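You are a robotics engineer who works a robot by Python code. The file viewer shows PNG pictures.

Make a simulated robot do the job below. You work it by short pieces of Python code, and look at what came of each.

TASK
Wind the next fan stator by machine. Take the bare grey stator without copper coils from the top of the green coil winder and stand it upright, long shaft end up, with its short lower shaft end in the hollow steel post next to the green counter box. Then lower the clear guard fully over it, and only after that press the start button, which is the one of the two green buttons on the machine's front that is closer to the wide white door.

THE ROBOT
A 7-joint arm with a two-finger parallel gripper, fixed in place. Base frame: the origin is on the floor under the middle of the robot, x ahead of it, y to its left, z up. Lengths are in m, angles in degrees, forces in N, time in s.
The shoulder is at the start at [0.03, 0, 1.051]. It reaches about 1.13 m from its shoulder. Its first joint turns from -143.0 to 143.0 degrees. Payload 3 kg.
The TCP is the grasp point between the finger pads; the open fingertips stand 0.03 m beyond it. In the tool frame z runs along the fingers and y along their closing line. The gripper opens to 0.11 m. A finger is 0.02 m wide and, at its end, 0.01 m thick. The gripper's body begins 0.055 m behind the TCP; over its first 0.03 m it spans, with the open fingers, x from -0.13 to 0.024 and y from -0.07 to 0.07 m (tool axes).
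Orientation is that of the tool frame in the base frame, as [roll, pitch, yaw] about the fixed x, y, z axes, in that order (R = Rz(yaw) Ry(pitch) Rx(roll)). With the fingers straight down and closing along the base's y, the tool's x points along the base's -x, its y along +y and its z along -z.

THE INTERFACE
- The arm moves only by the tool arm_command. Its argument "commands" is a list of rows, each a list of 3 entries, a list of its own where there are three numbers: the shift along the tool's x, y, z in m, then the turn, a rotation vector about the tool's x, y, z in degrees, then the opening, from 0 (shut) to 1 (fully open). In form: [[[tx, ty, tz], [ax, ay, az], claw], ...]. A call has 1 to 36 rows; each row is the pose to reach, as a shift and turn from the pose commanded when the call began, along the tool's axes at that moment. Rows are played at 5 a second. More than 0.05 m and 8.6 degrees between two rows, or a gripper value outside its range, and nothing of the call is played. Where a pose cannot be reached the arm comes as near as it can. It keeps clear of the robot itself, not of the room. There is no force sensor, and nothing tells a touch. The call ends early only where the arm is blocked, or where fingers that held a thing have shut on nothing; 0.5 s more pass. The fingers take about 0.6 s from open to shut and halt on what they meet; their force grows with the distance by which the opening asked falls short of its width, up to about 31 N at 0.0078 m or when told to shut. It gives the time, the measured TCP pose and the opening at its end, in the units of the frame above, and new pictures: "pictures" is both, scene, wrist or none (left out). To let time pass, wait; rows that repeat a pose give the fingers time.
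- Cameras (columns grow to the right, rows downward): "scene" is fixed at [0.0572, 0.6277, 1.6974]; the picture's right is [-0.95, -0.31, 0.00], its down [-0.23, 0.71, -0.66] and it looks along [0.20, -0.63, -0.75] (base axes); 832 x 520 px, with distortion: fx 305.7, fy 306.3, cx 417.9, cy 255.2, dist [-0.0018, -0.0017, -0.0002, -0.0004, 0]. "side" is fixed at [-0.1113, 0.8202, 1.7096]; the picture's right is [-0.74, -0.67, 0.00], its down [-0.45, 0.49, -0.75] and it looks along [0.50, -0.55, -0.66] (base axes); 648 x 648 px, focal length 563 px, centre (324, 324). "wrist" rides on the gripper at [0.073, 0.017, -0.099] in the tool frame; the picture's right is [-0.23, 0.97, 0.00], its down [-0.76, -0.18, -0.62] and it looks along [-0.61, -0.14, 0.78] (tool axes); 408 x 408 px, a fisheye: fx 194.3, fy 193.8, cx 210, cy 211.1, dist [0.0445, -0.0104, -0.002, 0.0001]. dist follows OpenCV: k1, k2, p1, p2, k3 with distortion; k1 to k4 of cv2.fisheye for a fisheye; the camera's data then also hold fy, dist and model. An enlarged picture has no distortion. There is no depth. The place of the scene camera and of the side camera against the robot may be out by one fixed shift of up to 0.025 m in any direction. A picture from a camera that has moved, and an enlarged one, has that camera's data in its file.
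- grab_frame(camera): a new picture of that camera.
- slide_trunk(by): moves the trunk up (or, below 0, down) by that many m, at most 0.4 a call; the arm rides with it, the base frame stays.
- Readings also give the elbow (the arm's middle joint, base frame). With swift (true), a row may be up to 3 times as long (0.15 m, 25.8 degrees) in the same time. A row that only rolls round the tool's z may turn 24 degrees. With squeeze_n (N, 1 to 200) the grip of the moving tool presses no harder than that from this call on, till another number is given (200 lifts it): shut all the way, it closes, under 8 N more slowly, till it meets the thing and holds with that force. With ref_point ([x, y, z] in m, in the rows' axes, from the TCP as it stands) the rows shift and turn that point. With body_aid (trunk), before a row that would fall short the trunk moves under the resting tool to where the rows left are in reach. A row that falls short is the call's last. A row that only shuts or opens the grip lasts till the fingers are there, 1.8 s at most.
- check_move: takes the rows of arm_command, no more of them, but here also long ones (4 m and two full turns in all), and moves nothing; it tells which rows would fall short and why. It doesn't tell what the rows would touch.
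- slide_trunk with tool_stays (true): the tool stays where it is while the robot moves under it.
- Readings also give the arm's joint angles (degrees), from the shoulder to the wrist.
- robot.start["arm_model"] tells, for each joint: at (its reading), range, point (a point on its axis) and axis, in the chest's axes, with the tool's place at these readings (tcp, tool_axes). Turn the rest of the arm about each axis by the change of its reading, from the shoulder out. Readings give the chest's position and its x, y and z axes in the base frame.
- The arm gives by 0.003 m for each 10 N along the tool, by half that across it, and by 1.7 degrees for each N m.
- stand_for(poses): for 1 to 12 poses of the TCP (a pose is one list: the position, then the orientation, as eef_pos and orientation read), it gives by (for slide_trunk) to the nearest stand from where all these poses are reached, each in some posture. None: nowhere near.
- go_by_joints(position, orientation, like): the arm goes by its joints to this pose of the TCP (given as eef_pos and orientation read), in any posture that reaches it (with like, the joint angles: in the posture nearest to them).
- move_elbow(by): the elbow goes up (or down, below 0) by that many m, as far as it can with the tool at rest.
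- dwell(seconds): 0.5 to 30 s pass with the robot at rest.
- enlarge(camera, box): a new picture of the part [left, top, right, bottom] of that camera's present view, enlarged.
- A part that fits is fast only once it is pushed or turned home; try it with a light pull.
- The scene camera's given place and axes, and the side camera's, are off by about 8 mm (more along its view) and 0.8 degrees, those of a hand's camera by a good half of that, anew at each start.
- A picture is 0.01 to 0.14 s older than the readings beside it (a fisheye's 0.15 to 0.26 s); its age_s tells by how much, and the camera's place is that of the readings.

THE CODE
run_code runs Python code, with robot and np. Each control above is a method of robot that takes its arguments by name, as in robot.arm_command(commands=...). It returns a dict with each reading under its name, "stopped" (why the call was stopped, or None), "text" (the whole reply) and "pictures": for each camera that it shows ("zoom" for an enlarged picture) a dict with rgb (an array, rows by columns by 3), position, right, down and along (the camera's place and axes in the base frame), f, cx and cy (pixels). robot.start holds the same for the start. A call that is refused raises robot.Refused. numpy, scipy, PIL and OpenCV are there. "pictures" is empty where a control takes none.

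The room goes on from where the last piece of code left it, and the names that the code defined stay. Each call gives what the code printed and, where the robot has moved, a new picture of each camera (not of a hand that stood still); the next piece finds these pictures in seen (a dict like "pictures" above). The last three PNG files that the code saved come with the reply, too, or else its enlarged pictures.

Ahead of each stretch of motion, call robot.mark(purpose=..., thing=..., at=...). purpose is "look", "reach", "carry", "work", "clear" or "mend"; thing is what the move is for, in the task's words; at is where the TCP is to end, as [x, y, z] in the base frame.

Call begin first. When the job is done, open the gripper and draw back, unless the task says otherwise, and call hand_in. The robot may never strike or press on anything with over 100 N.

Request:
begin()

```text
The code runs in /workdir/runs/start0.
t: 0.0
eef_pos: [0.0048, 0.4089, 1.4578]
orientation: [-179.9, 0.1, -179.9]
grip_width: 0.11
joint angles: [-96.1, 3.2, 1.2, 13.4, -2.6, 39.0, 94.5]
elbow: [0.02, 0.1757, 1.664]
trunk travel left (down, up): [-0.43, 0.06]
chest position: [0.0006, -0.0005, 1.1362]
chest axes: [[1.0, 0.0, -0.0001], [0.0, 1.0, -0.0001], [0.0001, 0.0001, 1.0]]
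at 0 s; pictures: scene, wrist, side
```

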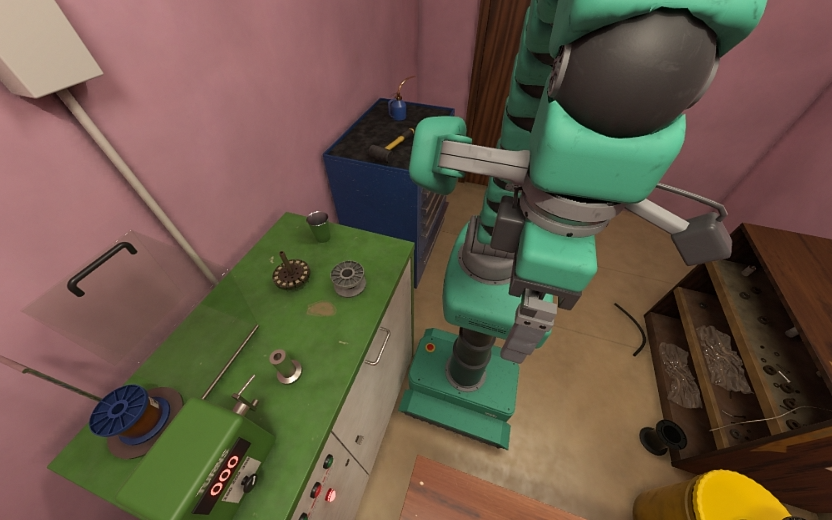

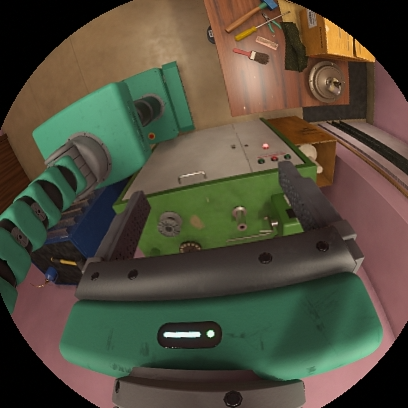

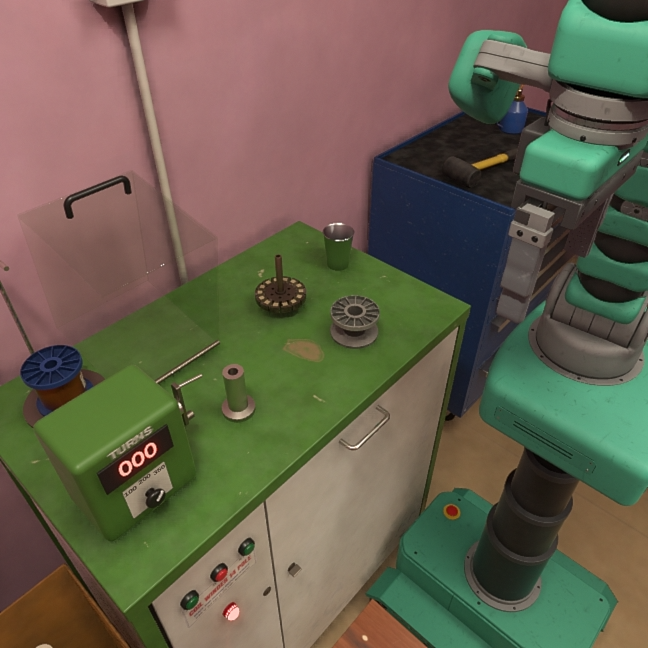

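```python
from PIL import Image
print(robot.start.keys())
print(robot.start['arm_model'])
for k,p in robot.start['pictures'].items():
    print(k,{a:b for a,b in p.items() if a!='rgb'})
Z={}
def zoom(cam,box,name):
    r=robot.enlarge(camera=cam,box=box)
    p=r['pictures']['zoom']; Z[name]=p
    Image.fromarray(p['rgb']).save(name+'.png')
    print(name,p['rgb'].shape,{a:b for a,b in p.items() if a!='rgb'})
    return p
zoom('side',[240,220,400,380],'s1')
zoom('scene',[255,200,385,330],'c1')
zoom('side',[0,150,280,430],'s2')
```

```text
dict_keys(['stopped', 'text', 't', 'eef_pos', 'orientation', 'grip_width', 'joint angles', 'elbow', 'trunk travel left (down, up)', 'chest position', 'chest axes', 'pictures', 'arm_model'])
{'at': [-96.05, 3.16, 1.15, 13.38, -2.56, 38.98, 94.45], 'range': [[-141.0, 141.0], [-24.0, 37.0], [-36.0, 36.0], [-17.0, 37.0], [-164.0, 164.0], [-39.0, 39.0], [-172.0, 172.0]], 'point': [[0.0299, -0.0001, -0.0835], [0.0287, 0.0118, 0.1449], [0.0276, 0.0355, 0.2868], [0.0236, 0.173, 0.5286], [0.0185, 0.2369, 0.5612], [0.005, 0.4084, 0.5189], [0.005, 0.4084, 0.4589]], 'axis': [[0.0001, 0.0001, -1.0], [-2.9833, -0.3164, -0.0002], [-0.208, 1.9617, -0.3293], [-3.9773, -0.3951, 0.1587], [-0.0702, 0.8886, 0.4533], [-2.9907, -0.2361, -0.0002], [0.0, 0.0004, -1.0]], 'slides': [False, False, False, False, False, False, False], 'tcp': [0.005, 0.4085, 0.3239], 'tool_axes': [[-1.0, -0.0011, 0.0], [-0.0011, 1.0, 0.0004], [0.0, 0.0004, -1.0]]}
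scene {'position': array([0.0572, 0.6277, 1.6974]), 'right': array([-0.9515, -0.3076,  0.    ]), 'down': array([-0.2304,  0.7128, -0.6625]), 'along': array([ 0.2038, -0.6303, -0.7491]), 'f': 305.7, 'cx': 417.9, 'cy': 255.2, 'fy': 306.3, 'dist': array([-0.0018, -0.0017, -0.0002, -0.0004,  0.    ]), 'model': 'radial', 'age_s': 0.136}
wrist {'position': array([-0.0667,  0.4256,  1.5561]), 'right': array([ 2.265e-01,  9.740e-01, -8.000e-04]), 'down': array([ 0.7615, -0.1765,  0.6236]), 'along': array([ 0.6073, -0.1418, -0.7817]), 'f': 194.3, 'cx': 210.0, 'cy': 211.1, 'fy': 193.8, 'dist': array([ 0.0445, -0.0104, -0.002 ,  0.0001]), 'model': 'fisheye', 'age_s': 0.227}
side {'position': array([-0.1113,  0.8202,  1.7096]), 'right': array([-0.7379, -0.6749,  0.    ]), 'down': array([-0.4484,  0.4902, -0.7474]), 'along': array([ 0.5044, -0.5515, -0.6644]), 'f': 563.0, 'cx': 324.0, 'cy': 324.0, 'age_s': 0.12}
s1 (648, 648, 3) {'position': array([-0.1113,  0.8202,  1.7096]), 'right': array([-0.7379, -0.6749,  0.    ]), 'down': array([-0.4484,  0.4902, -0.7474]), 'along': array([ 0.5044, -0.5515, -0.6644]), 'f': 2280.0, 'cx': 340.2, 'cy': 421.2, 'age_s': 0.12}
c1 (518, 832, 3) {'position': array([0.0572, 0.6277, 1.6974]), 'right': array([-0.9515, -0.3076,  0.    ]), 'down': array([-0.2304,  0.7128, -0.6625]), 'along': array([ 0.2038, -0.6303, -0.7491]), 'f': 1220.4, 'cx': 806.8, 'cy': 220.0, 'age_s': 0.136}
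s2 (648, 648, 3) {'position': array([-0.1113,  0.8202,  1.7096]), 'right': array([-0.7379, -0.6749,  0.    ]), 'down': array([-0.4484,  0.4902, -0.7474]), 'along': array([ 0.5044, -0.5515, -0.6644]), 'f': 1302.9, 'cx': 749.8, 'cy': 402.7, 'age_s': 0.12}
at 0 s; pictures: s1.png, c1.png, s2.png
```

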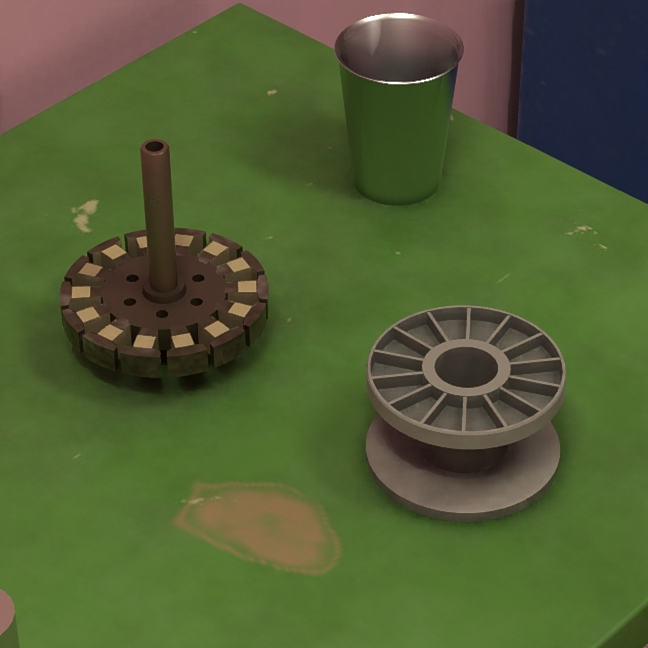

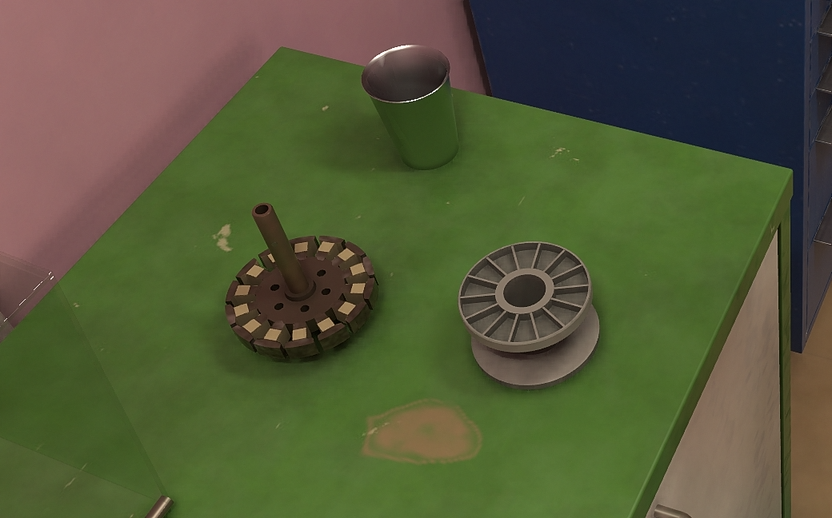

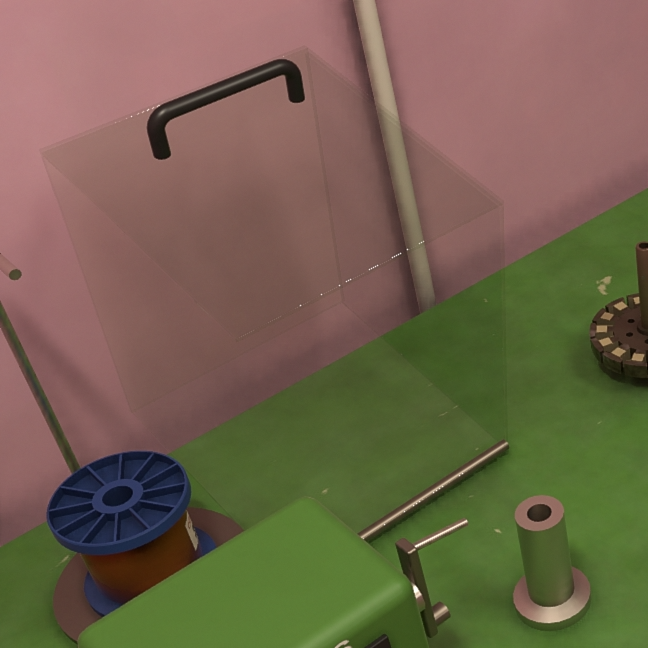

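```python
zoom('side',[150,330,280,460],'s3')
zoom('side',[150,490,310,648],'s4')
zoom('wrist',[140,120,320,300],'w1')
```

```text
s3 (648, 648, 3) {'position': array([-0.1113,  0.8202,  1.7096]), 'right': array([-0.7379, -0.6749,  0.    ]), 'down': array([-0.4484,  0.4902, -0.7474]), 'along': array([ 0.5044, -0.5515, -0.6644]), 'f': 2806.2, 'cx': 867.3, 'cy': -29.9, 'age_s': 0.12}
s4 (648, 648, 3) {'position': array([-0.1113,  0.8202,  1.7096]), 'right': array([-0.7379, -0.6749,  0.    ]), 'down': array([-0.4484,  0.4902, -0.7474]), 'along': array([ 0.5044, -0.5515, -0.6644]), 'f': 2280.0, 'cx': 704.7, 'cy': -664.2, 'age_s': 0.12}
w1 (408, 408, 3) {'position': array([-0.0667,  0.4256,  1.5561]), 'right': array([ 2.265e-01,  9.740e-01, -8.000e-04]), 'down': array([ 0.7615, -0.1765,  0.6236]), 'along': array([ 0.6073, -0.1418, -0.7817]), 'f': 368.3, 'cx': 153.4, 'cy': 206.8, 'age_s': 0.227}
at 0 s; pictures: s3.png, s4.png, w1.png
```

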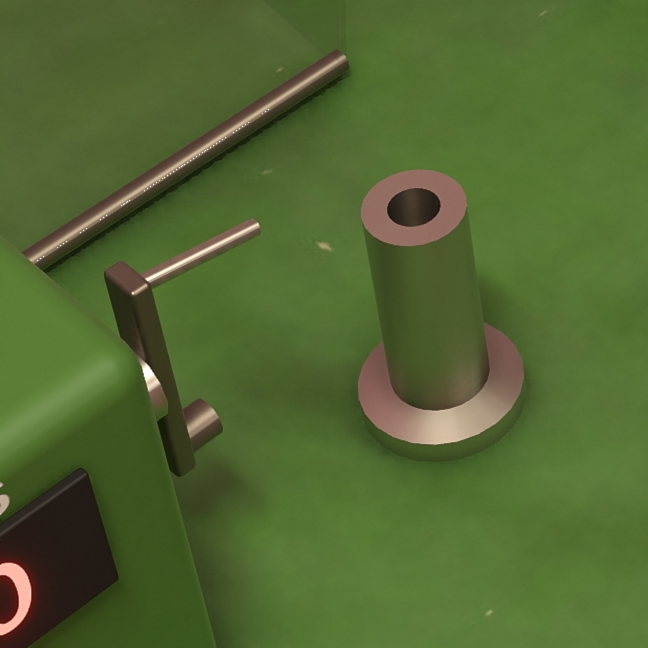

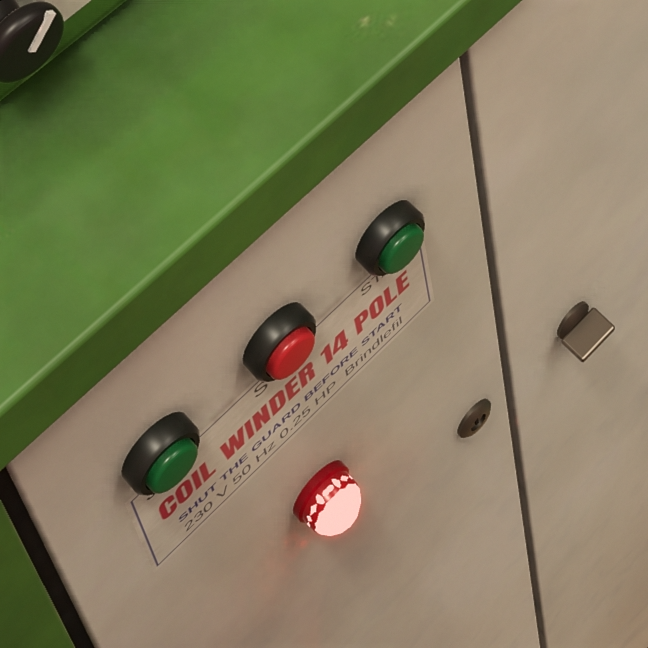

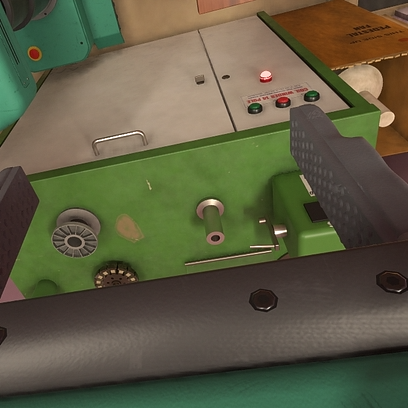

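```python
zoom('scene',[180,310,340,430],'c2')
zoom('scene',[0,210,290,420],'c3')
zoom('scene',[270,420,400,520],'c4')
```

```text
c2 (518, 832, 3) {'position': array([0.0572, 0.6277, 1.6974]), 'right': array([-0.9515, -0.3076,  0.    ]), 'down': array([-0.2304,  0.7128, -0.6625]), 'along': array([ 0.2038, -0.6303, -0.7491]), 'f': 1316.9, 'cx': 1097.4, 'cy': -235.8, 'age_s': 0.136}
c3 (518, 832, 3) {'position': array([0.0572, 0.6277, 1.6974]), 'right': array([-0.9515, -0.3076,  0.    ]), 'down': array([-0.2304,  0.7128, -0.6625]), 'along': array([ 0.2038, -0.6303, -0.7491]), 'f': 747.8, 'cx': 1060.8, 'cy': 110.9, 'age_s': 0.136}
c4 (518, 832, 3) {'position': array([0.0572, 0.6277, 1.6974]), 'right': array([-0.9515, -0.3076,  0.    ]), 'down': array([-0.2304,  0.7128, -0.6625]), 'along': array([ 0.2038, -0.6303, -0.7491]), 'f': 1574.3, 'cx': 843.7, 'cy': -847.9, 'age_s': 0.136}
at 0 s; pictures: c2.png, c3.png, c4.png
```

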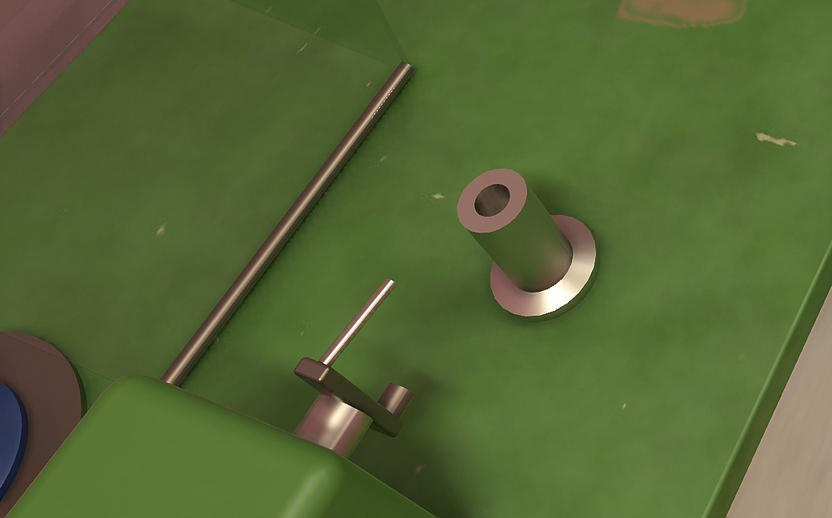

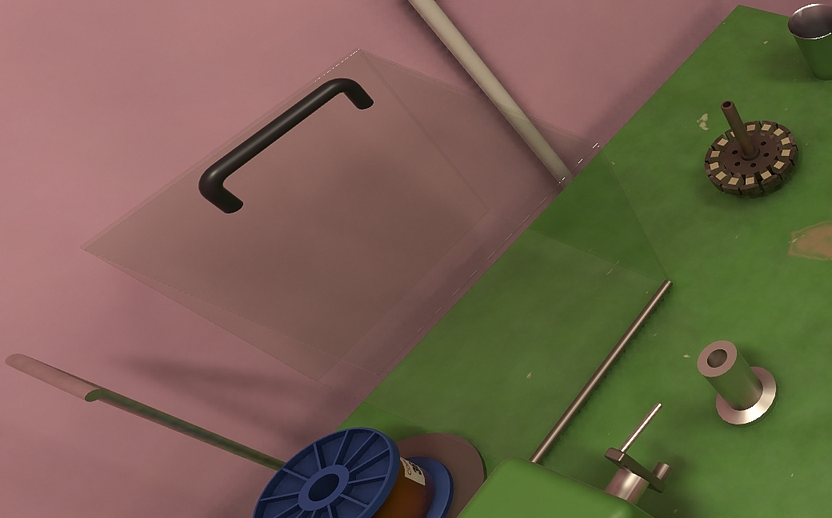

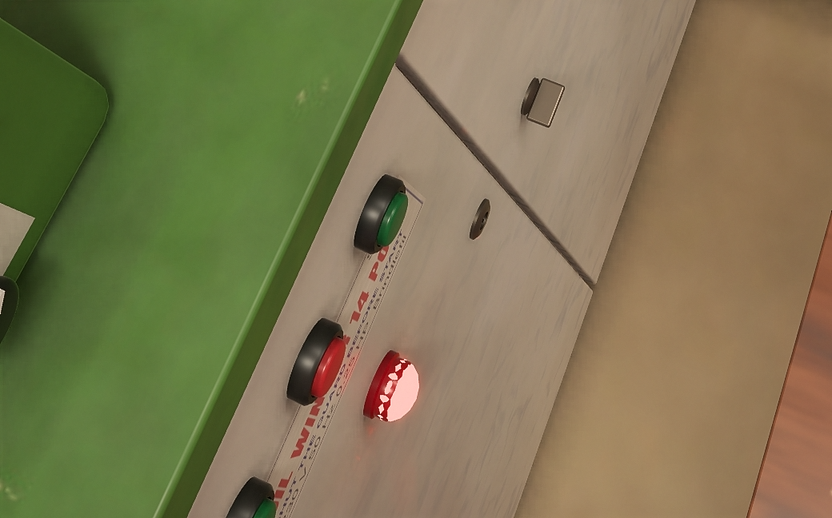

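```python
import cv2
from scipy.spatial.transform import Rotation as Rot
np.set_printoptions(precision=4,suppress=True,linewidth=160)
for k,p in robot.start['pictures'].items(): Z[k+'0']=p
def nrm(p,uv):
    u,v=uv
    fy=p.get('fy',p['f'])
    if p.get('model')=='fisheye':
        K=np.array([[p['f'],0,p['cx']],[0,fy,p['cy']],[0,0,1.]])
        x=cv2.fisheye.undistortPoints(np.array([[[u,v]]],float),K,np.array(p['dist'],float))[0,0]
    elif p.get('model')=='radial':
        K=np.array([[p['f'],0,p['cx']],[0,fy,p['cy']],[0,0,1.]])
        x=cv2.undistortPoints(np.array([[[u,v]]],float),K,np.array(p['dist'],float))[0,0]
    else: x=np.array([(u-p['cx'])/p['f'],(v-p['cy'])/fy])
    return np.array([x[0],x[1],1.])
def camR(p): return np.array([p['right'],p['down'],p['along']]).T
def ray(p,uv):
    d=camR(p)@nrm(p,uv); return np.array(p['position']),d/np.linalg.norm(d)
def tri_r(rs):
    A=np.zeros((3,3));b=np.zeros(3)
    for o,d in rs:
        M=np.eye(3)-np.outer(d,d);A+=M;b+=M@o
    x=np.linalg.solve(A,b)
    return x,np.array([np.linalg.norm(np.cross(x-o,d)) for o,d in rs])
def tri(obs): return tri_r([ray(Z[n],uv) for n,uv in obs])
def onz(n,uv,z):
    o,d=ray(Z[n],uv); return o+d*(z-o[2])/d[2]
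obs={
'shaft_top':[('s1',(154.5,146.5)),('c1',(262,209.5))],
'stator_hub':[('s1',(164,288)),('c1',(299,287))],
'spool_top':[('s1',(466,367)),('c1',(525,291)),('w1',(74,240))],
'post_top':[('s3',(413.5,207)),('c2',(492,200)),('w1',(215.5,238))],
'hinge_end':[('s3',(342,60)),('c2',(406,66)),('w1',(186,264))],
'pin_end':[('s3',(256,226)),('c2',(391,283)),('w1',(250,247))],
'btn':[('s4',(402,248)),('c4',(393,219)),('w1',(254.5,107))],
'btn_red':[('s4',(292,353)),('c4',(330,368)),('w1',(283,100))],
'key':[('s4',(475,418)),('c4',(480,219)),('w1',(226,77))],
'corner_fr':[('side0',(469,306)),('c1',(792,170))],
'corner_br':[('s1',(240,4)),('c1',(281,47))],
'h_foot1':[('s2',(297,98)),('c3',(364,103))],
'h_foot2':[('s2',(162,155)),('c3',(233,206))],
'g_c1':[('s2',(306,47)),('c3',(360,49))],
'g_c2':[('s2',(41,151)),('c3',(80,247))],
'g_c3':[('s2',(503,204)),('c3',(600,143))],
'g_c4':[('s2',(343,303)),('c3',(490,210))],
'g_c5':[('s2',(133,411)),('c3',(319,381))],
}
for k,o in obs.items(): print(k,*tri(o))
```

```text
shaft_top [0.5825 0.2047 1.0712] [0.006 0.006]
stator_hub [0.5892 0.1996 0.9768] [0.0069 0.0069]
spool_top [0.4385 0.1337 0.9653] [0.0059 0.0109 0.0072]
post_top [0.4593 0.4371 1.0086] [0.0065 0.0103 0.0079]
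hinge_end [0.6151 0.3548 0.9226] [0.0077 0.0102 0.0076]
pin_end [0.4583 0.4986 1.0486] [0.0064 0.0105 0.0085]
btn [0.2996 0.5713 0.7895] [0.0084 0.0115 0.009 ]
btn_red [0.2984 0.6314 0.7905] [0.0081 0.0111 0.0076]
key [0.3094 0.5431 0.5589] [0.0097 0.0123 0.0079]
corner_fr [ 0.2914 -0.0731  0.9321] [0.0064 0.0064]
corner_br [ 0.7887 -0.0594  0.9487] [0.0072 0.0072]
h_foot1 [0.7047 0.4167 1.2528] [0.0046 0.0046]
h_foot2 [0.7116 0.5194 1.2483] [0.0044 0.0044]
g_c1 [0.7512 0.3756 1.2612] [0.0037 0.0037]
g_c2 [0.7611 0.5773 1.2577] [0.005 0.005]
g_c3 [0.5396 0.3698 1.2114] [0.0046 0.0046]
g_c4 [0.8155 0.3695 0.9846] [0.0062 0.0062]
g_c5 [0.8055 0.5772 0.9953] [0.0059 0.0059]
at 0 s; pictures: none, as the robot has not moved
```

```python
def Rof(o): return Rot.from_euler('xyz',o,degrees=True).as_matrix()
state=dict(pos=np.array(robot.start['eef_pos']),R=Rof(robot.start['orientation']),id=0)
for p in Z.values(): p['tool']=dict(state)
for n in Z: Z[n]['cam']={'s':'side','c':'scene','w':'wrist'}[n[0]]
Z['scene0']['cam']='scene'
def zoom(cam,box,name,save=True,verbose=False):
    r=robot.enlarge(camera=cam,box=[int(round(b)) for b in box])
    p=r['pictures']['zoom']; p['tool']=dict(state); p['cam']=cam; Z[name]=p
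    if save: show(name)
    if verbose: print(name,p['rgb'].shape,{a:b for a,b in p.items() if a not in('rgb','tool')})
    return p
def show(name,scale=None):
    im=Image.fromarray(Z[name]['rgb'])
    if scale is None: scale=2 if Z[name]['cam']=='wrist' else 1
    im.resize((im.width*scale,im.height*scale),Image.BICUBIC).save(name+'.png')
zoom('wrist',[150,190,220,260],'w2',verbose=True)
zoom('wrist',[215,185,285,255],'w3',verbose=True)
zoom('wrist',[225,120,295,190],'w4',verbose=True)
```

```text
w2 (408, 408, 3) {'position': array([-0.0667,  0.4256,  1.5561]), 'right': array([ 0.2265,  0.974 , -0.0008]), 'down': array([ 0.7615, -0.1765,  0.6236]), 'along': array([ 0.6073, -0.1418, -0.7817]), 'f': 1081.6, 'cx': 350.5, 'cy': 121.3, 'age_s': 0.227, 'cam': 'wrist'}
w3 (408, 408, 3) {'position': array([-0.0667,  0.4256,  1.5561]), 'right': array([ 0.2265,  0.974 , -0.0008]), 'down': array([ 0.7615, -0.1765,  0.6236]), 'along': array([ 0.6073, -0.1418, -0.7817]), 'f': 1061.6, 'cx': -27.6, 'cy': 151.0, 'age_s': 0.227, 'cam': 'wrist'}
w4 (408, 408, 3) {'position': array([-0.0667,  0.4256,  1.5561]), 'right': array([ 0.2265,  0.974 , -0.0008]), 'down': array([ 0.7615, -0.1765,  0.6236]), 'along': array([ 0.6073, -0.1418, -0.7817]), 'f': 955.6, 'cx': -71.5, 'cy': 512.1, 'age_s': 0.227, 'cam': 'wrist'}
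at 0 s; pictures: w2.png, w3.png, w4.png
```

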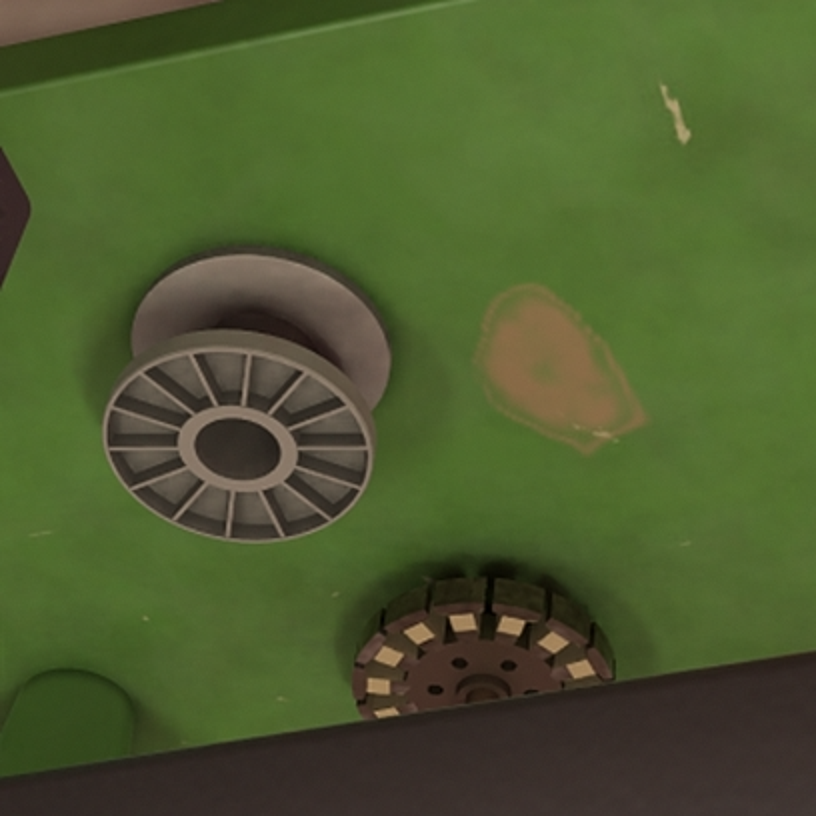

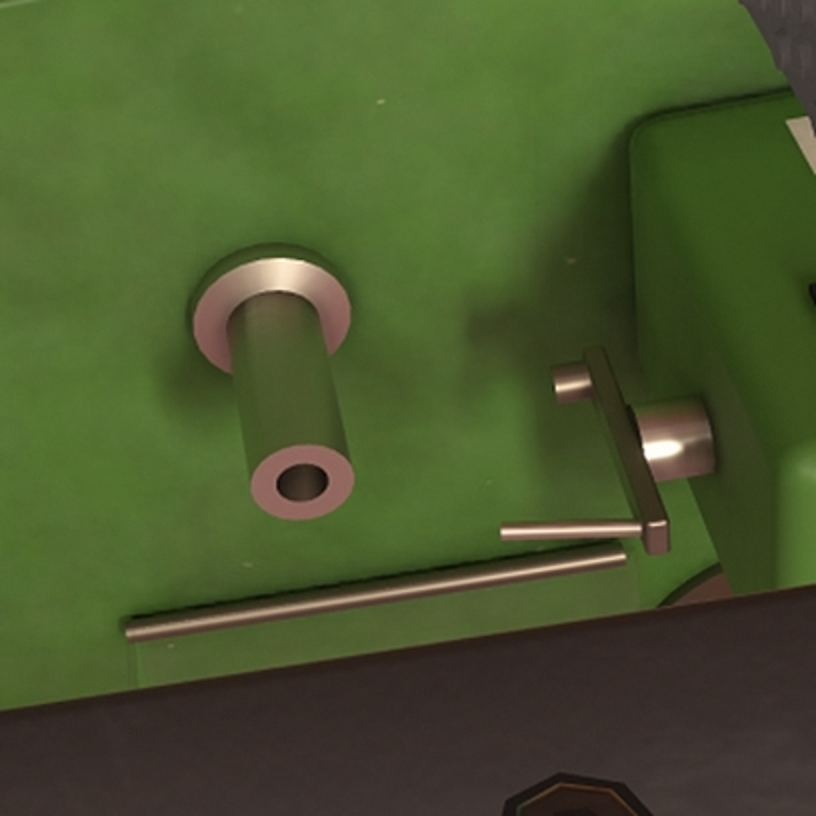

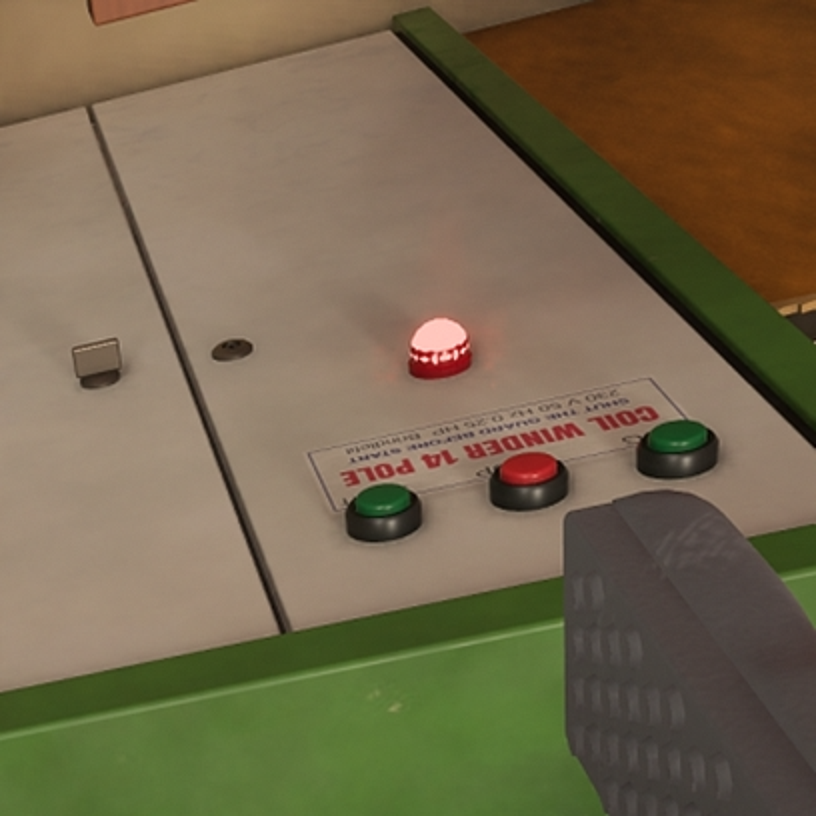

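```python
zoom('side',[420,10,648,340],'s5')
zoom('scene',[480,250,600,380],'c5')
zoom('side',[330,470,508,648],'s6')
```

```text
at 0 s; pictures: s5.png, c5.png, s6.png
```

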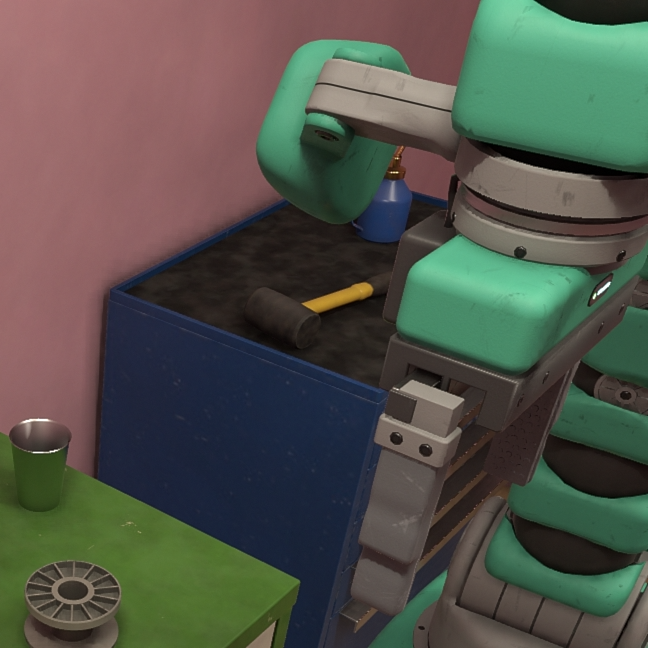

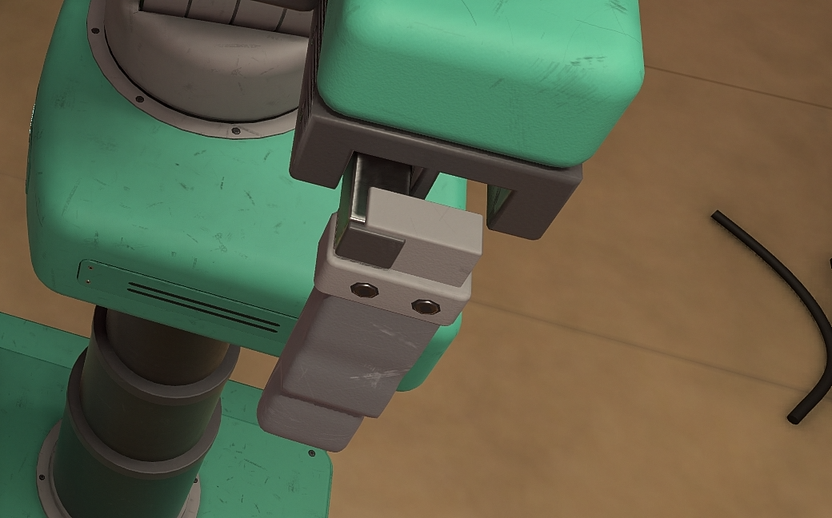

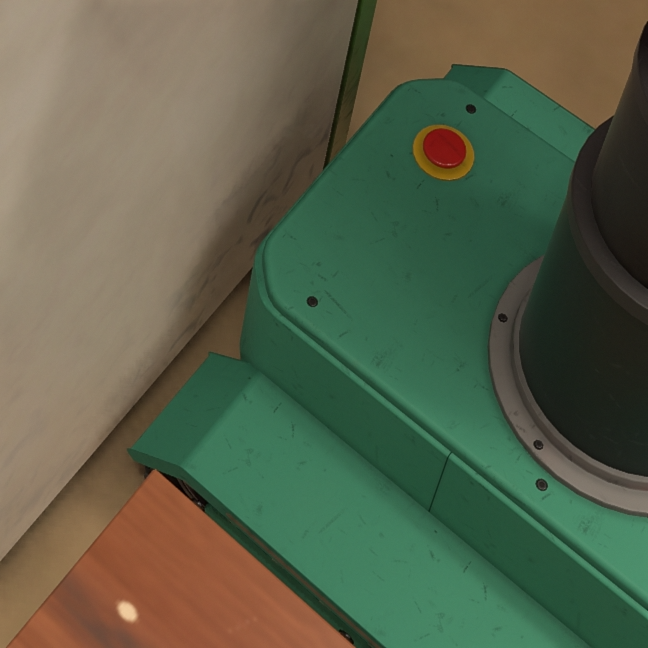

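```python
zoom('wrist',[130,40,290,200],'w5')
zoom('wrist',[230,0,380,150],'w6')
zoom('side',[228,236,336,344],'s7')
```

```text
at 0 s; pictures: w5.png, w6.png, s7.png
```

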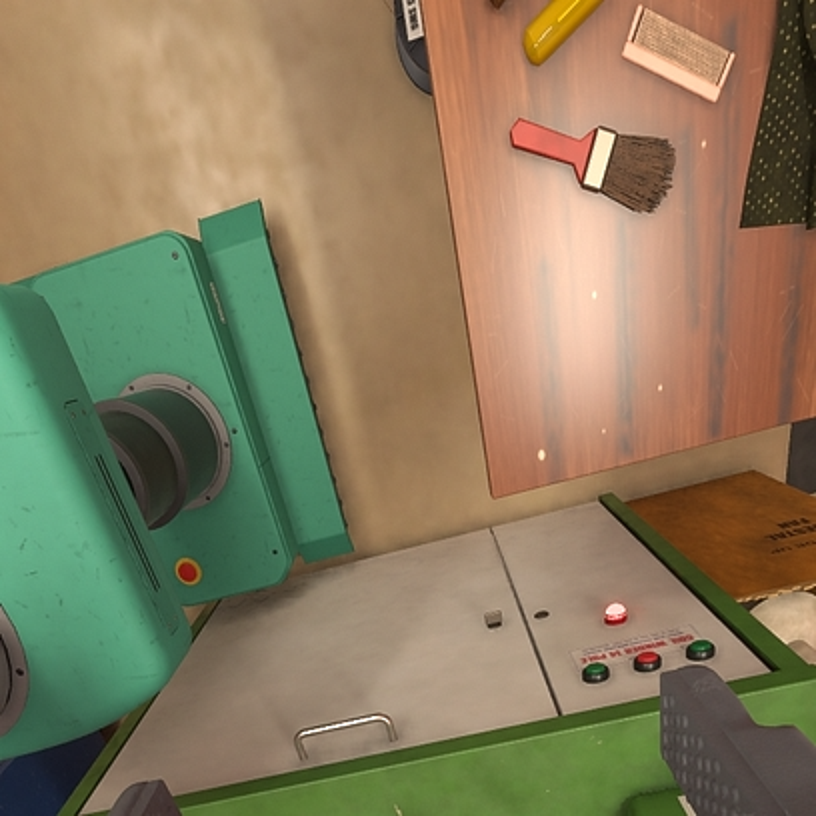

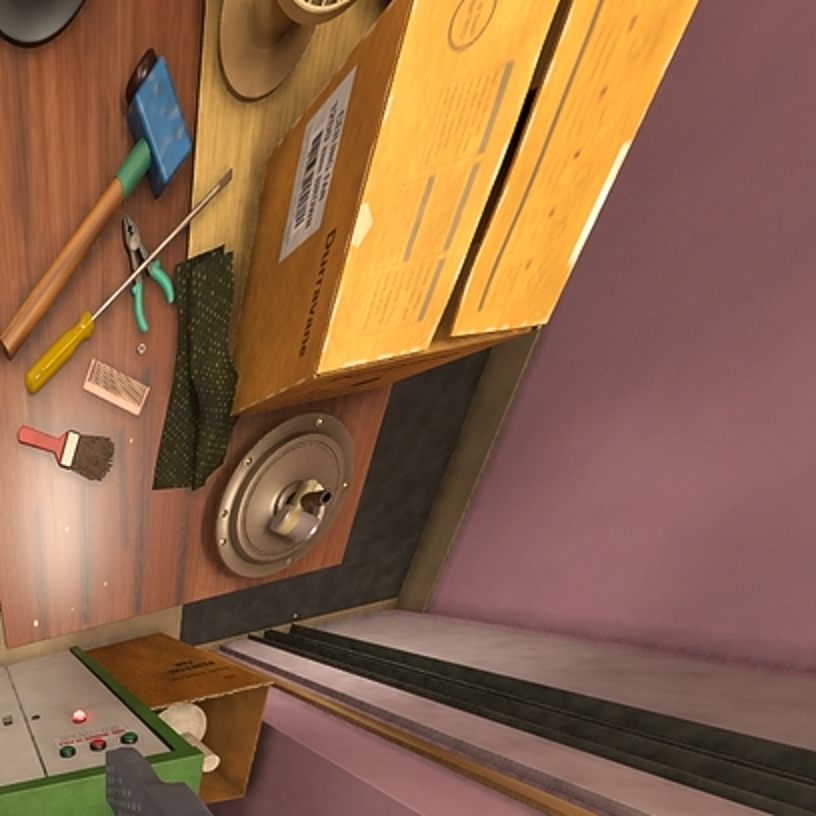

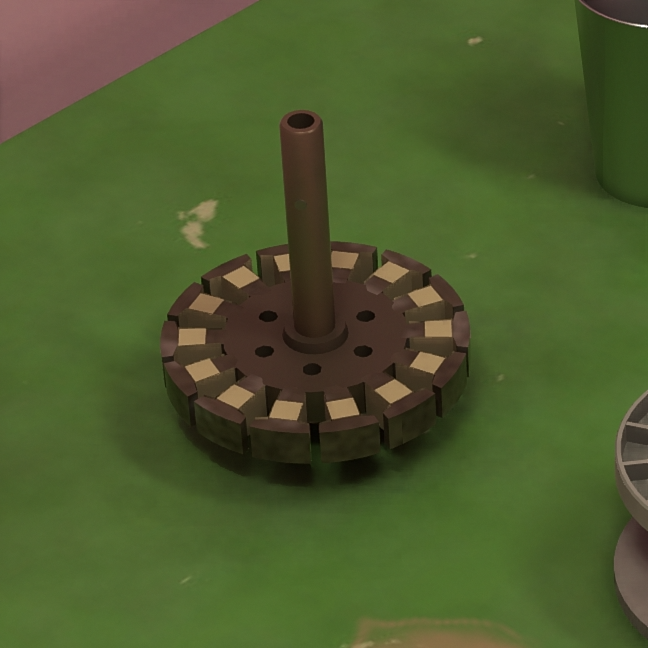

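```python
from scipy.optimize import least_squares
def W(u,v): return (u/2,v/2)
obs={
'shaft_top':[('s7',(301,121)),('c1',(262,209.5))],
'st_hole1':[('s7',(363,351)),('c1',(324,292)),('w2',W(459,663))],
'st_hole2':[('s7',(312,369)),('c1',(304,308.5)),('w2',W(508,665))],
'st_hole3':[('s7',(366,316)),('c1',(321,272.5)),('w2',W(435,689))],
'st_hole4':[('s7',(264,351)),('c1',(279,306))],
'st_hole5':[('s7',(268,316)),('c1',(274.5,286.5))],
'spool_top':[('s1',(466,367)),('c1',(525,291)),('w2',W(238,449))],
'post_top':[('s3',(413.5,207)),('c2',(492,200)),('w3',W(302,482))],
'hinge_end':[('s3',(342,60)),('c2',(406,66)),('w3',W(127,632))],
'pin_end':[('s3',(256,226)),('c2',(391,283)),('w3',W(502,532))],
'btn':[('s4',(402,248)),('c4',(394,219)),('w4',W(383,497))],
'btn_red':[('s4',(292,353)),('c4',(331,368)),('w4',W(529,465))],
'btn3':[('s4',(172,466)),('w4',W(678,433))],
'key':[('s4',(475,418)),('c4',(480,219)),('w4',W(232,349))],
'lab1':[('s4',(430,300)),('c4',(422,202)),('w4',W(308,453))],
'lab2':[('s4',(157,565)),('w4',W(652,378))],
'corner_fr':[('s5',(298,581)),('c1',(792,170))],
'corner_br':[('s1',(240,4)),('c1',(281,47))],
'T1':[('s3',(489,613)),('c2',(624,406)),('w3',W(381,101))],
'T2':[('s3',(324,246)),('c2',(438,196))],
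'T3':[('s3',(266,172)),('c2',(383,158)),('w3',W(247,565))],
'T4':[('s3',(280,70)),('c2',(369,84)),('w3',W(171,646))],
'T5':[('s1',(271,92)),('c1',(325,108))],
'T6':[('s1',(398,253)),('c1',(443,217)),('w2',W(146,619))],
'T7':[('s1',(173,522)),('c1',(361,455)),('w2',W(649,420))],
'T8':[('s4',(363,22)),('c4',(301,97)),('w4',W(394,707))],
'h_foot1':[('s2',(297,98)),('c3',(364,103))],
'h_foot2':[('s2',(162,155)),('c3',(233,206))],
'g_c1':[('s2',(306,47)),('c3',(360,49))],
'g_c2':[('s2',(41,151)),('c3',(80,247))],
'g_c3':[('s2',(503,204)),('c3',(600,143))],
'g_c4':[('s2',(343,303)),('c3',(490,210))],
'g_c5':[('s2',(133,411)),('c3',(319,381))],
'estop':[('s6',(445,147)),('scene0',(430,347.5)),('w5',W(187,572))],
'bench_c':[('s6',(154,470)),('scene0',(417,455.5)),('w5',W(493,497))],
'bench_spot':[('s6',(127,611)),('scene0',(422,484)),('w5',W(541.5,455))],
'fscrew1':[('s5',(397,438)),('c5',(364,290))],
'fscrew2':[('s5',(426,450)),('c5',(426,307))],
}
loose={'h_foot1','h_foot2','g_c1','g_c2','g_c3','g_c4','g_c5','corner_fr','corner_br'}
def campose(p,par):
    R=camR(p);o=np.array(p['position'])
    if p['cam']=='wrist':
        Rt=p['tool']['R'];i=p['tool']['id']
        o=o+Rt@par['w'][:3]; R=Rot.from_rotvec(Rt@par['w'][3:]).as_matrix()@R
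        if i in par['poses']:
            d=par['poses'][i]; dR=Rot.from_rotvec(d[3:]).as_matrix()
            o=p['tool']['pos']+d[:3]+dR@(o-p['tool']['pos']);R=dR@R
    else:
        d=par[p['cam']]
        o=o+d[:3]+par['common'];R=Rot.from_rotvec(d[3:]).as_matrix()@R
    return o,R
extra=[]
def BA(verbose=True):
    global PAR,P
    names=list(obs); ids=sorted({Z[n]['tool']['id'] for o in obs.values() for n,_ in o if Z[n]['cam']=='wrist'})
    x0=np.concatenate([np.zeros(21+6*len(ids))]+[tri(obs[k])[0] for k in names])
    pre=[(k,n,nrm(Z[n],uv)) for k in names for n,uv in obs[k]]
    def unpack(x):
        par=dict(scene=x[:6],side=x[6:12],w=x[12:18],common=x[18:21],poses={i:x[21+6*j:27+6*j] for j,i in enumerate(ids)})
        pts=dict(zip(names,x[21+6*len(ids):].reshape(-1,3)));return par,pts
    def res(x,rep=False):
        par,pts=unpack(x);r=[];cp={}
        for k,n,m in pre:
            if n not in cp: cp[n]=campose(Z[n],par)
            o,R=cp[n];c=R.T@(pts[k]-o)
            e=(c[:2]/c[2]-m[:2])*Z[n]['f']
            s=(0.5 if Z[n]['cam']=='wrist' else 0.9)*(3 if k in loose else 1)
            if rep and np.linalg.norm(e/s)>2: print('  big',k,n,e)
            r+=list(e/s)
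        for c in('scene','side'): r+=list(par[c][:3]/0.006)+list(par[c][3:]/np.radians(0.6))
        r+=list(par['w'][:3]/0.003)+list(par['w'][3:]/np.radians(0.35))+list(par['common']/0.012)
        for d in par['poses'].values(): r+=list(d[:3]/0.0004)+list(d[3:]/np.radians(0.1))
        tz=np.array([pts[k][2] for k in names if k[0]=='T']); r+=list((tz-tz.mean())/0.0005)
        for f in extra: r+=list(f(par,pts))
        return np.array(r)
    s=least_squares(res,x0,loss='soft_l1',f_scale=2,x_scale=0.01)
    PAR,P=unpack(s.x);res(s.x,True)
    C=np.linalg.pinv(s.jac.T@s.jac);sd=np.sqrt(np.diag(C));sp,spts=unpack(sd)
    print('cost',s.cost)
    for c in('scene','side','w'):print(c,PAR[c][:3],np.degrees(PAR[c][3:]),'sd',sp[c][:3],np.degrees(sp[c][3:]))
    print('common',PAR['common'])
    for i,d in PAR['poses'].items(): print('pose',i,d[:3],np.degrees(d[3:]))
    if verbose:
        for k in names: print(k,P[k],spts[k])
def e_f(par,pts):
    m=(pts['fscrew1']+pts['fscrew2'])/2; d=pts['fscrew1']-pts['fscrew2']
    return [(m[0]-0.0048)/0.001,d[1]/0.0005,d[2]/0.0005]
extra.append(e_f)
BA()
```

```text
big T6 c1 [  3.9782 -13.4893]
  big T7 s1 [-0.9637  1.5648]
cost 53.12133403842334
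scene [-0.0017 -0.0032  0.0024] [-0.109   0.2952  0.2778] sd [0.0045 0.0047 0.0042] [0.2327 0.2526 0.2842]
side [ 0.001  -0.0004 -0.0019] [ 0.2961 -0.27    0.3066] sd [0.0046 0.005  0.0042] [0.2137 0.2245 0.2845]
w [0.0031 0.0009 0.0001] [-0.1753  0.1791  0.133 ] sd [0.0021 0.003  0.0029] [0.2498 0.2244 0.2791]
common [-0.0028 -0.0171  0.0018]
pose 0 [-0.  0. -0.] [ 0.0122  0.0088 -0.011 ]
shaft_top [0.5997 0.1752 1.0536] [0.016  0.009  0.0136]
st_hole1 [0.5799 0.172  0.9629] [0.0153 0.0088 0.0155]
st_hole2 [0.5855 0.1913 0.9633] [0.0154 0.0084 0.0155]
st_hole3 [0.5929 0.1574 0.9633] [0.0156 0.0091 0.0155]
st_hole4 [0.6068 0.1943 0.9617] [0.0163 0.0087 0.0159]
st_hole5 [0.6224 0.1779 0.9597] [0.0167 0.0092 0.016 ]
spool_top [0.4233 0.1388 0.9867] [0.0113 0.0091 0.0148]
post_top [0.4433 0.432  1.0257] [0.0115 0.0046 0.0139]
hinge_end [0.6011 0.3493 0.935 ] [0.0157 0.0059 0.0162]
pin_end [0.4422 0.4918 1.0647] [0.0114 0.0047 0.0129]
btn [0.2838 0.5632 0.8177] [0.0079 0.0056 0.019 ]
btn_red [0.2833 0.6211 0.8181] [0.0079 0.0065 0.0191]
btn3 [0.2843 0.6792 0.8165] [0.008  0.0075 0.0191]
key [0.2945 0.5359 0.5935] [0.0087 0.0059 0.0249]
lab1 [0.2958 0.5478 0.7322] [0.0084 0.0056 0.0212]
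lab2 [0.2951 0.6955 0.734 ] [0.0085 0.008  0.0213]
corner_fr [ 0.2937 -0.0953  0.9276] [0.0111 0.0225 0.0237]
corner_br [ 0.8183 -0.1002  0.9225] [0.0298 0.0247 0.0244]
T1 [0.3619 0.4832 0.9275] [0.0096 0.0048 0.0163]
T2 [0.5329 0.4146 0.9274] [0.0139 0.0052 0.0163]
T3 [0.5805 0.4047 0.9273] [0.0151 0.0053 0.0163]
T4 [0.6218 0.3654 0.9275] [0.0162 0.0058 0.0163]
T5 [ 0.7259 -0.0345  0.9274] [0.0193 0.0139 0.0163]
T6 [0.5605 0.0349 0.9273] [0.015  0.012  0.0163]
T7 [0.497  0.2726 0.9277] [0.0131 0.0068 0.0163]
T8 [0.3146 0.5422 0.9272] [0.0084 0.0052 0.0163]
h_foot1 [0.7311 0.3912 1.2367] [0.0235 0.0081 0.0127]
h_foot2 [0.7331 0.4991 1.2352] [0.0218 0.0063 0.0116]
g_c1 [0.7823 0.3474 1.2438] [0.0263 0.0097 0.0133]
g_c2 [0.7815 0.5597 1.2465] [0.0226 0.0065 0.011 ]
g_c3 [0.5565 0.3437 1.1966] [0.018  0.0088 0.0137]
g_c4 [0.8398 0.3457 0.9638] [0.0294 0.0107 0.0228]
g_c5 [0.8236 0.5606 0.9793] [0.0252 0.0071 0.0192]
estop [ 0.1942 -0.0436  0.27  ] [0.0086 0.016  0.0352]
bench_c [0.0907 0.4791 0.7916] [0.004  0.0047 0.0197]
bench_spot [0.0632 0.5308 0.7918] [0.0036 0.0051 0.0197]
fscrew1 [0.0106 0.4771 1.5028] [0.001  0.0036 0.0035]
fscrew2 [-0.0003  0.4772  1.5028] [0.001  0.0036 0.0035]
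at 0 s; pictures: none, as the robot has not moved
```

```python
obs['T6']=[('s1',(398,253)),('w2',W(146,619))]
R0=np.diag([-1.,1,-1])
def Rz(a): return Rot.from_euler('z',a,degrees=True).as_matrix()
def Ry(a): return Rot.from_euler('y',a,degrees=True).as_matrix()
def Rx(a): return Rot.from_euler('x',a,degrees=True).as_matrix()
def ori(yaw,tilt,roll=0): return Rz(yaw)@Ry(-tilt)@R0@Rz(roll)
def eul(R): return [float(a) for a in Rot.from_matrix(R).as_euler('xyz',degrees=True)]
def pose(p,R): return [float(a) for a in p]+eul(R)
AM=robot.start['arm_model']
def fk(q,cz):
    T=np.eye(4);pts=[]
    for i in range(7):
        a=np.array(AM['axis'][i]);p=np.array(AM['point'][i])
        pts.append(T[:3,:3]@p+T[:3,3])
        R=Rot.from_rotvec(a*np.radians(q[i]-AM['at'][i])).as_matrix()
        M=np.eye(4);M[:3,:3]=R;M[:3,3]=p-R@p;T=T@M
    c=np.array([0.0006,-0.0005,cz])
    return T[:3,:3]@np.array(AM['tcp'])+T[:3,3]+c,T[:3,:3]@np.array(AM['tool_axes']).T,np.array(pts)+c
for tilt in (0,30,45,55,65):
    for name,p,yaw in (('grasp',(0.6,0.175,1.03),20),('post',(0.443,0.432,1.11),45)):
        R=ori(yaw,tilt)
        r=robot.stand_for(poses=[pose(p,R),pose(np.array(p)-0.1*R[:,2],R)])
        print(tilt,name,r['text'])
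for tilt in (45,60,75,90):
  for yaw in (0,20,35):
    for roll in (0,180):
        R=ori(yaw,tilt,roll);p=(0.26,0.563,0.82)
        r=robot.stand_for(poses=[pose(p,R),pose(np.array(p)-[0.05,0,0],R)])
        print('btn',tilt,yaw,roll,r['text'])
```

```text
0 grasp by: 0.0
0 post by: 0.0
30 grasp by: 0.0
30 post by: 0.0
45 grasp by: 0.0
45 post by: 0.0
55 grasp by: -0.2
55 post by: -0.1
65 grasp by: -0.3
65 post by: -0.2
btn 45 0 0 by: 0.0
btn 45 0 180 by: 0.0
btn 45 20 0 by: 0.0
btn 45 20 180 by: 0.0
btn 45 35 0 by: 0.0
btn 45 35 180 by: 0.0
btn 60 0 0 by: 0.0
btn 60 0 180 by: 0.0
btn 60 20 0 by: 0.0
btn 60 20 180 by: 0.0
btn 60 35 0 by: 0.0
btn 60 35 180 by: 0.0
btn 75 0 0 by: 0.0
btn 75 0 180 by: 0.0
btn 75 20 0 by: 0.0
btn 75 20 180 by: 0.0
btn 75 35 0 by: 0.0
btn 75 35 180 by: 0.0
code9:29: UserWarning: Gimbal lock detected. Setting third angle to zero since it is not possible to uniquely determine all angles.
  r=robot.stand_for(poses=[pose(p,R),pose(np.array(p)-[0.05,0,0],R)])
btn 90 0 0 by: 0.0
btn 90 0 180 by: 0.0
btn 90 20 0 by: 0.0
btn 90 20 180 by: 0.0
btn 90 35 0 by: 0.0
btn 90 35 180 by: 0.0
at 0 s; pictures: scene, wrist, side
```

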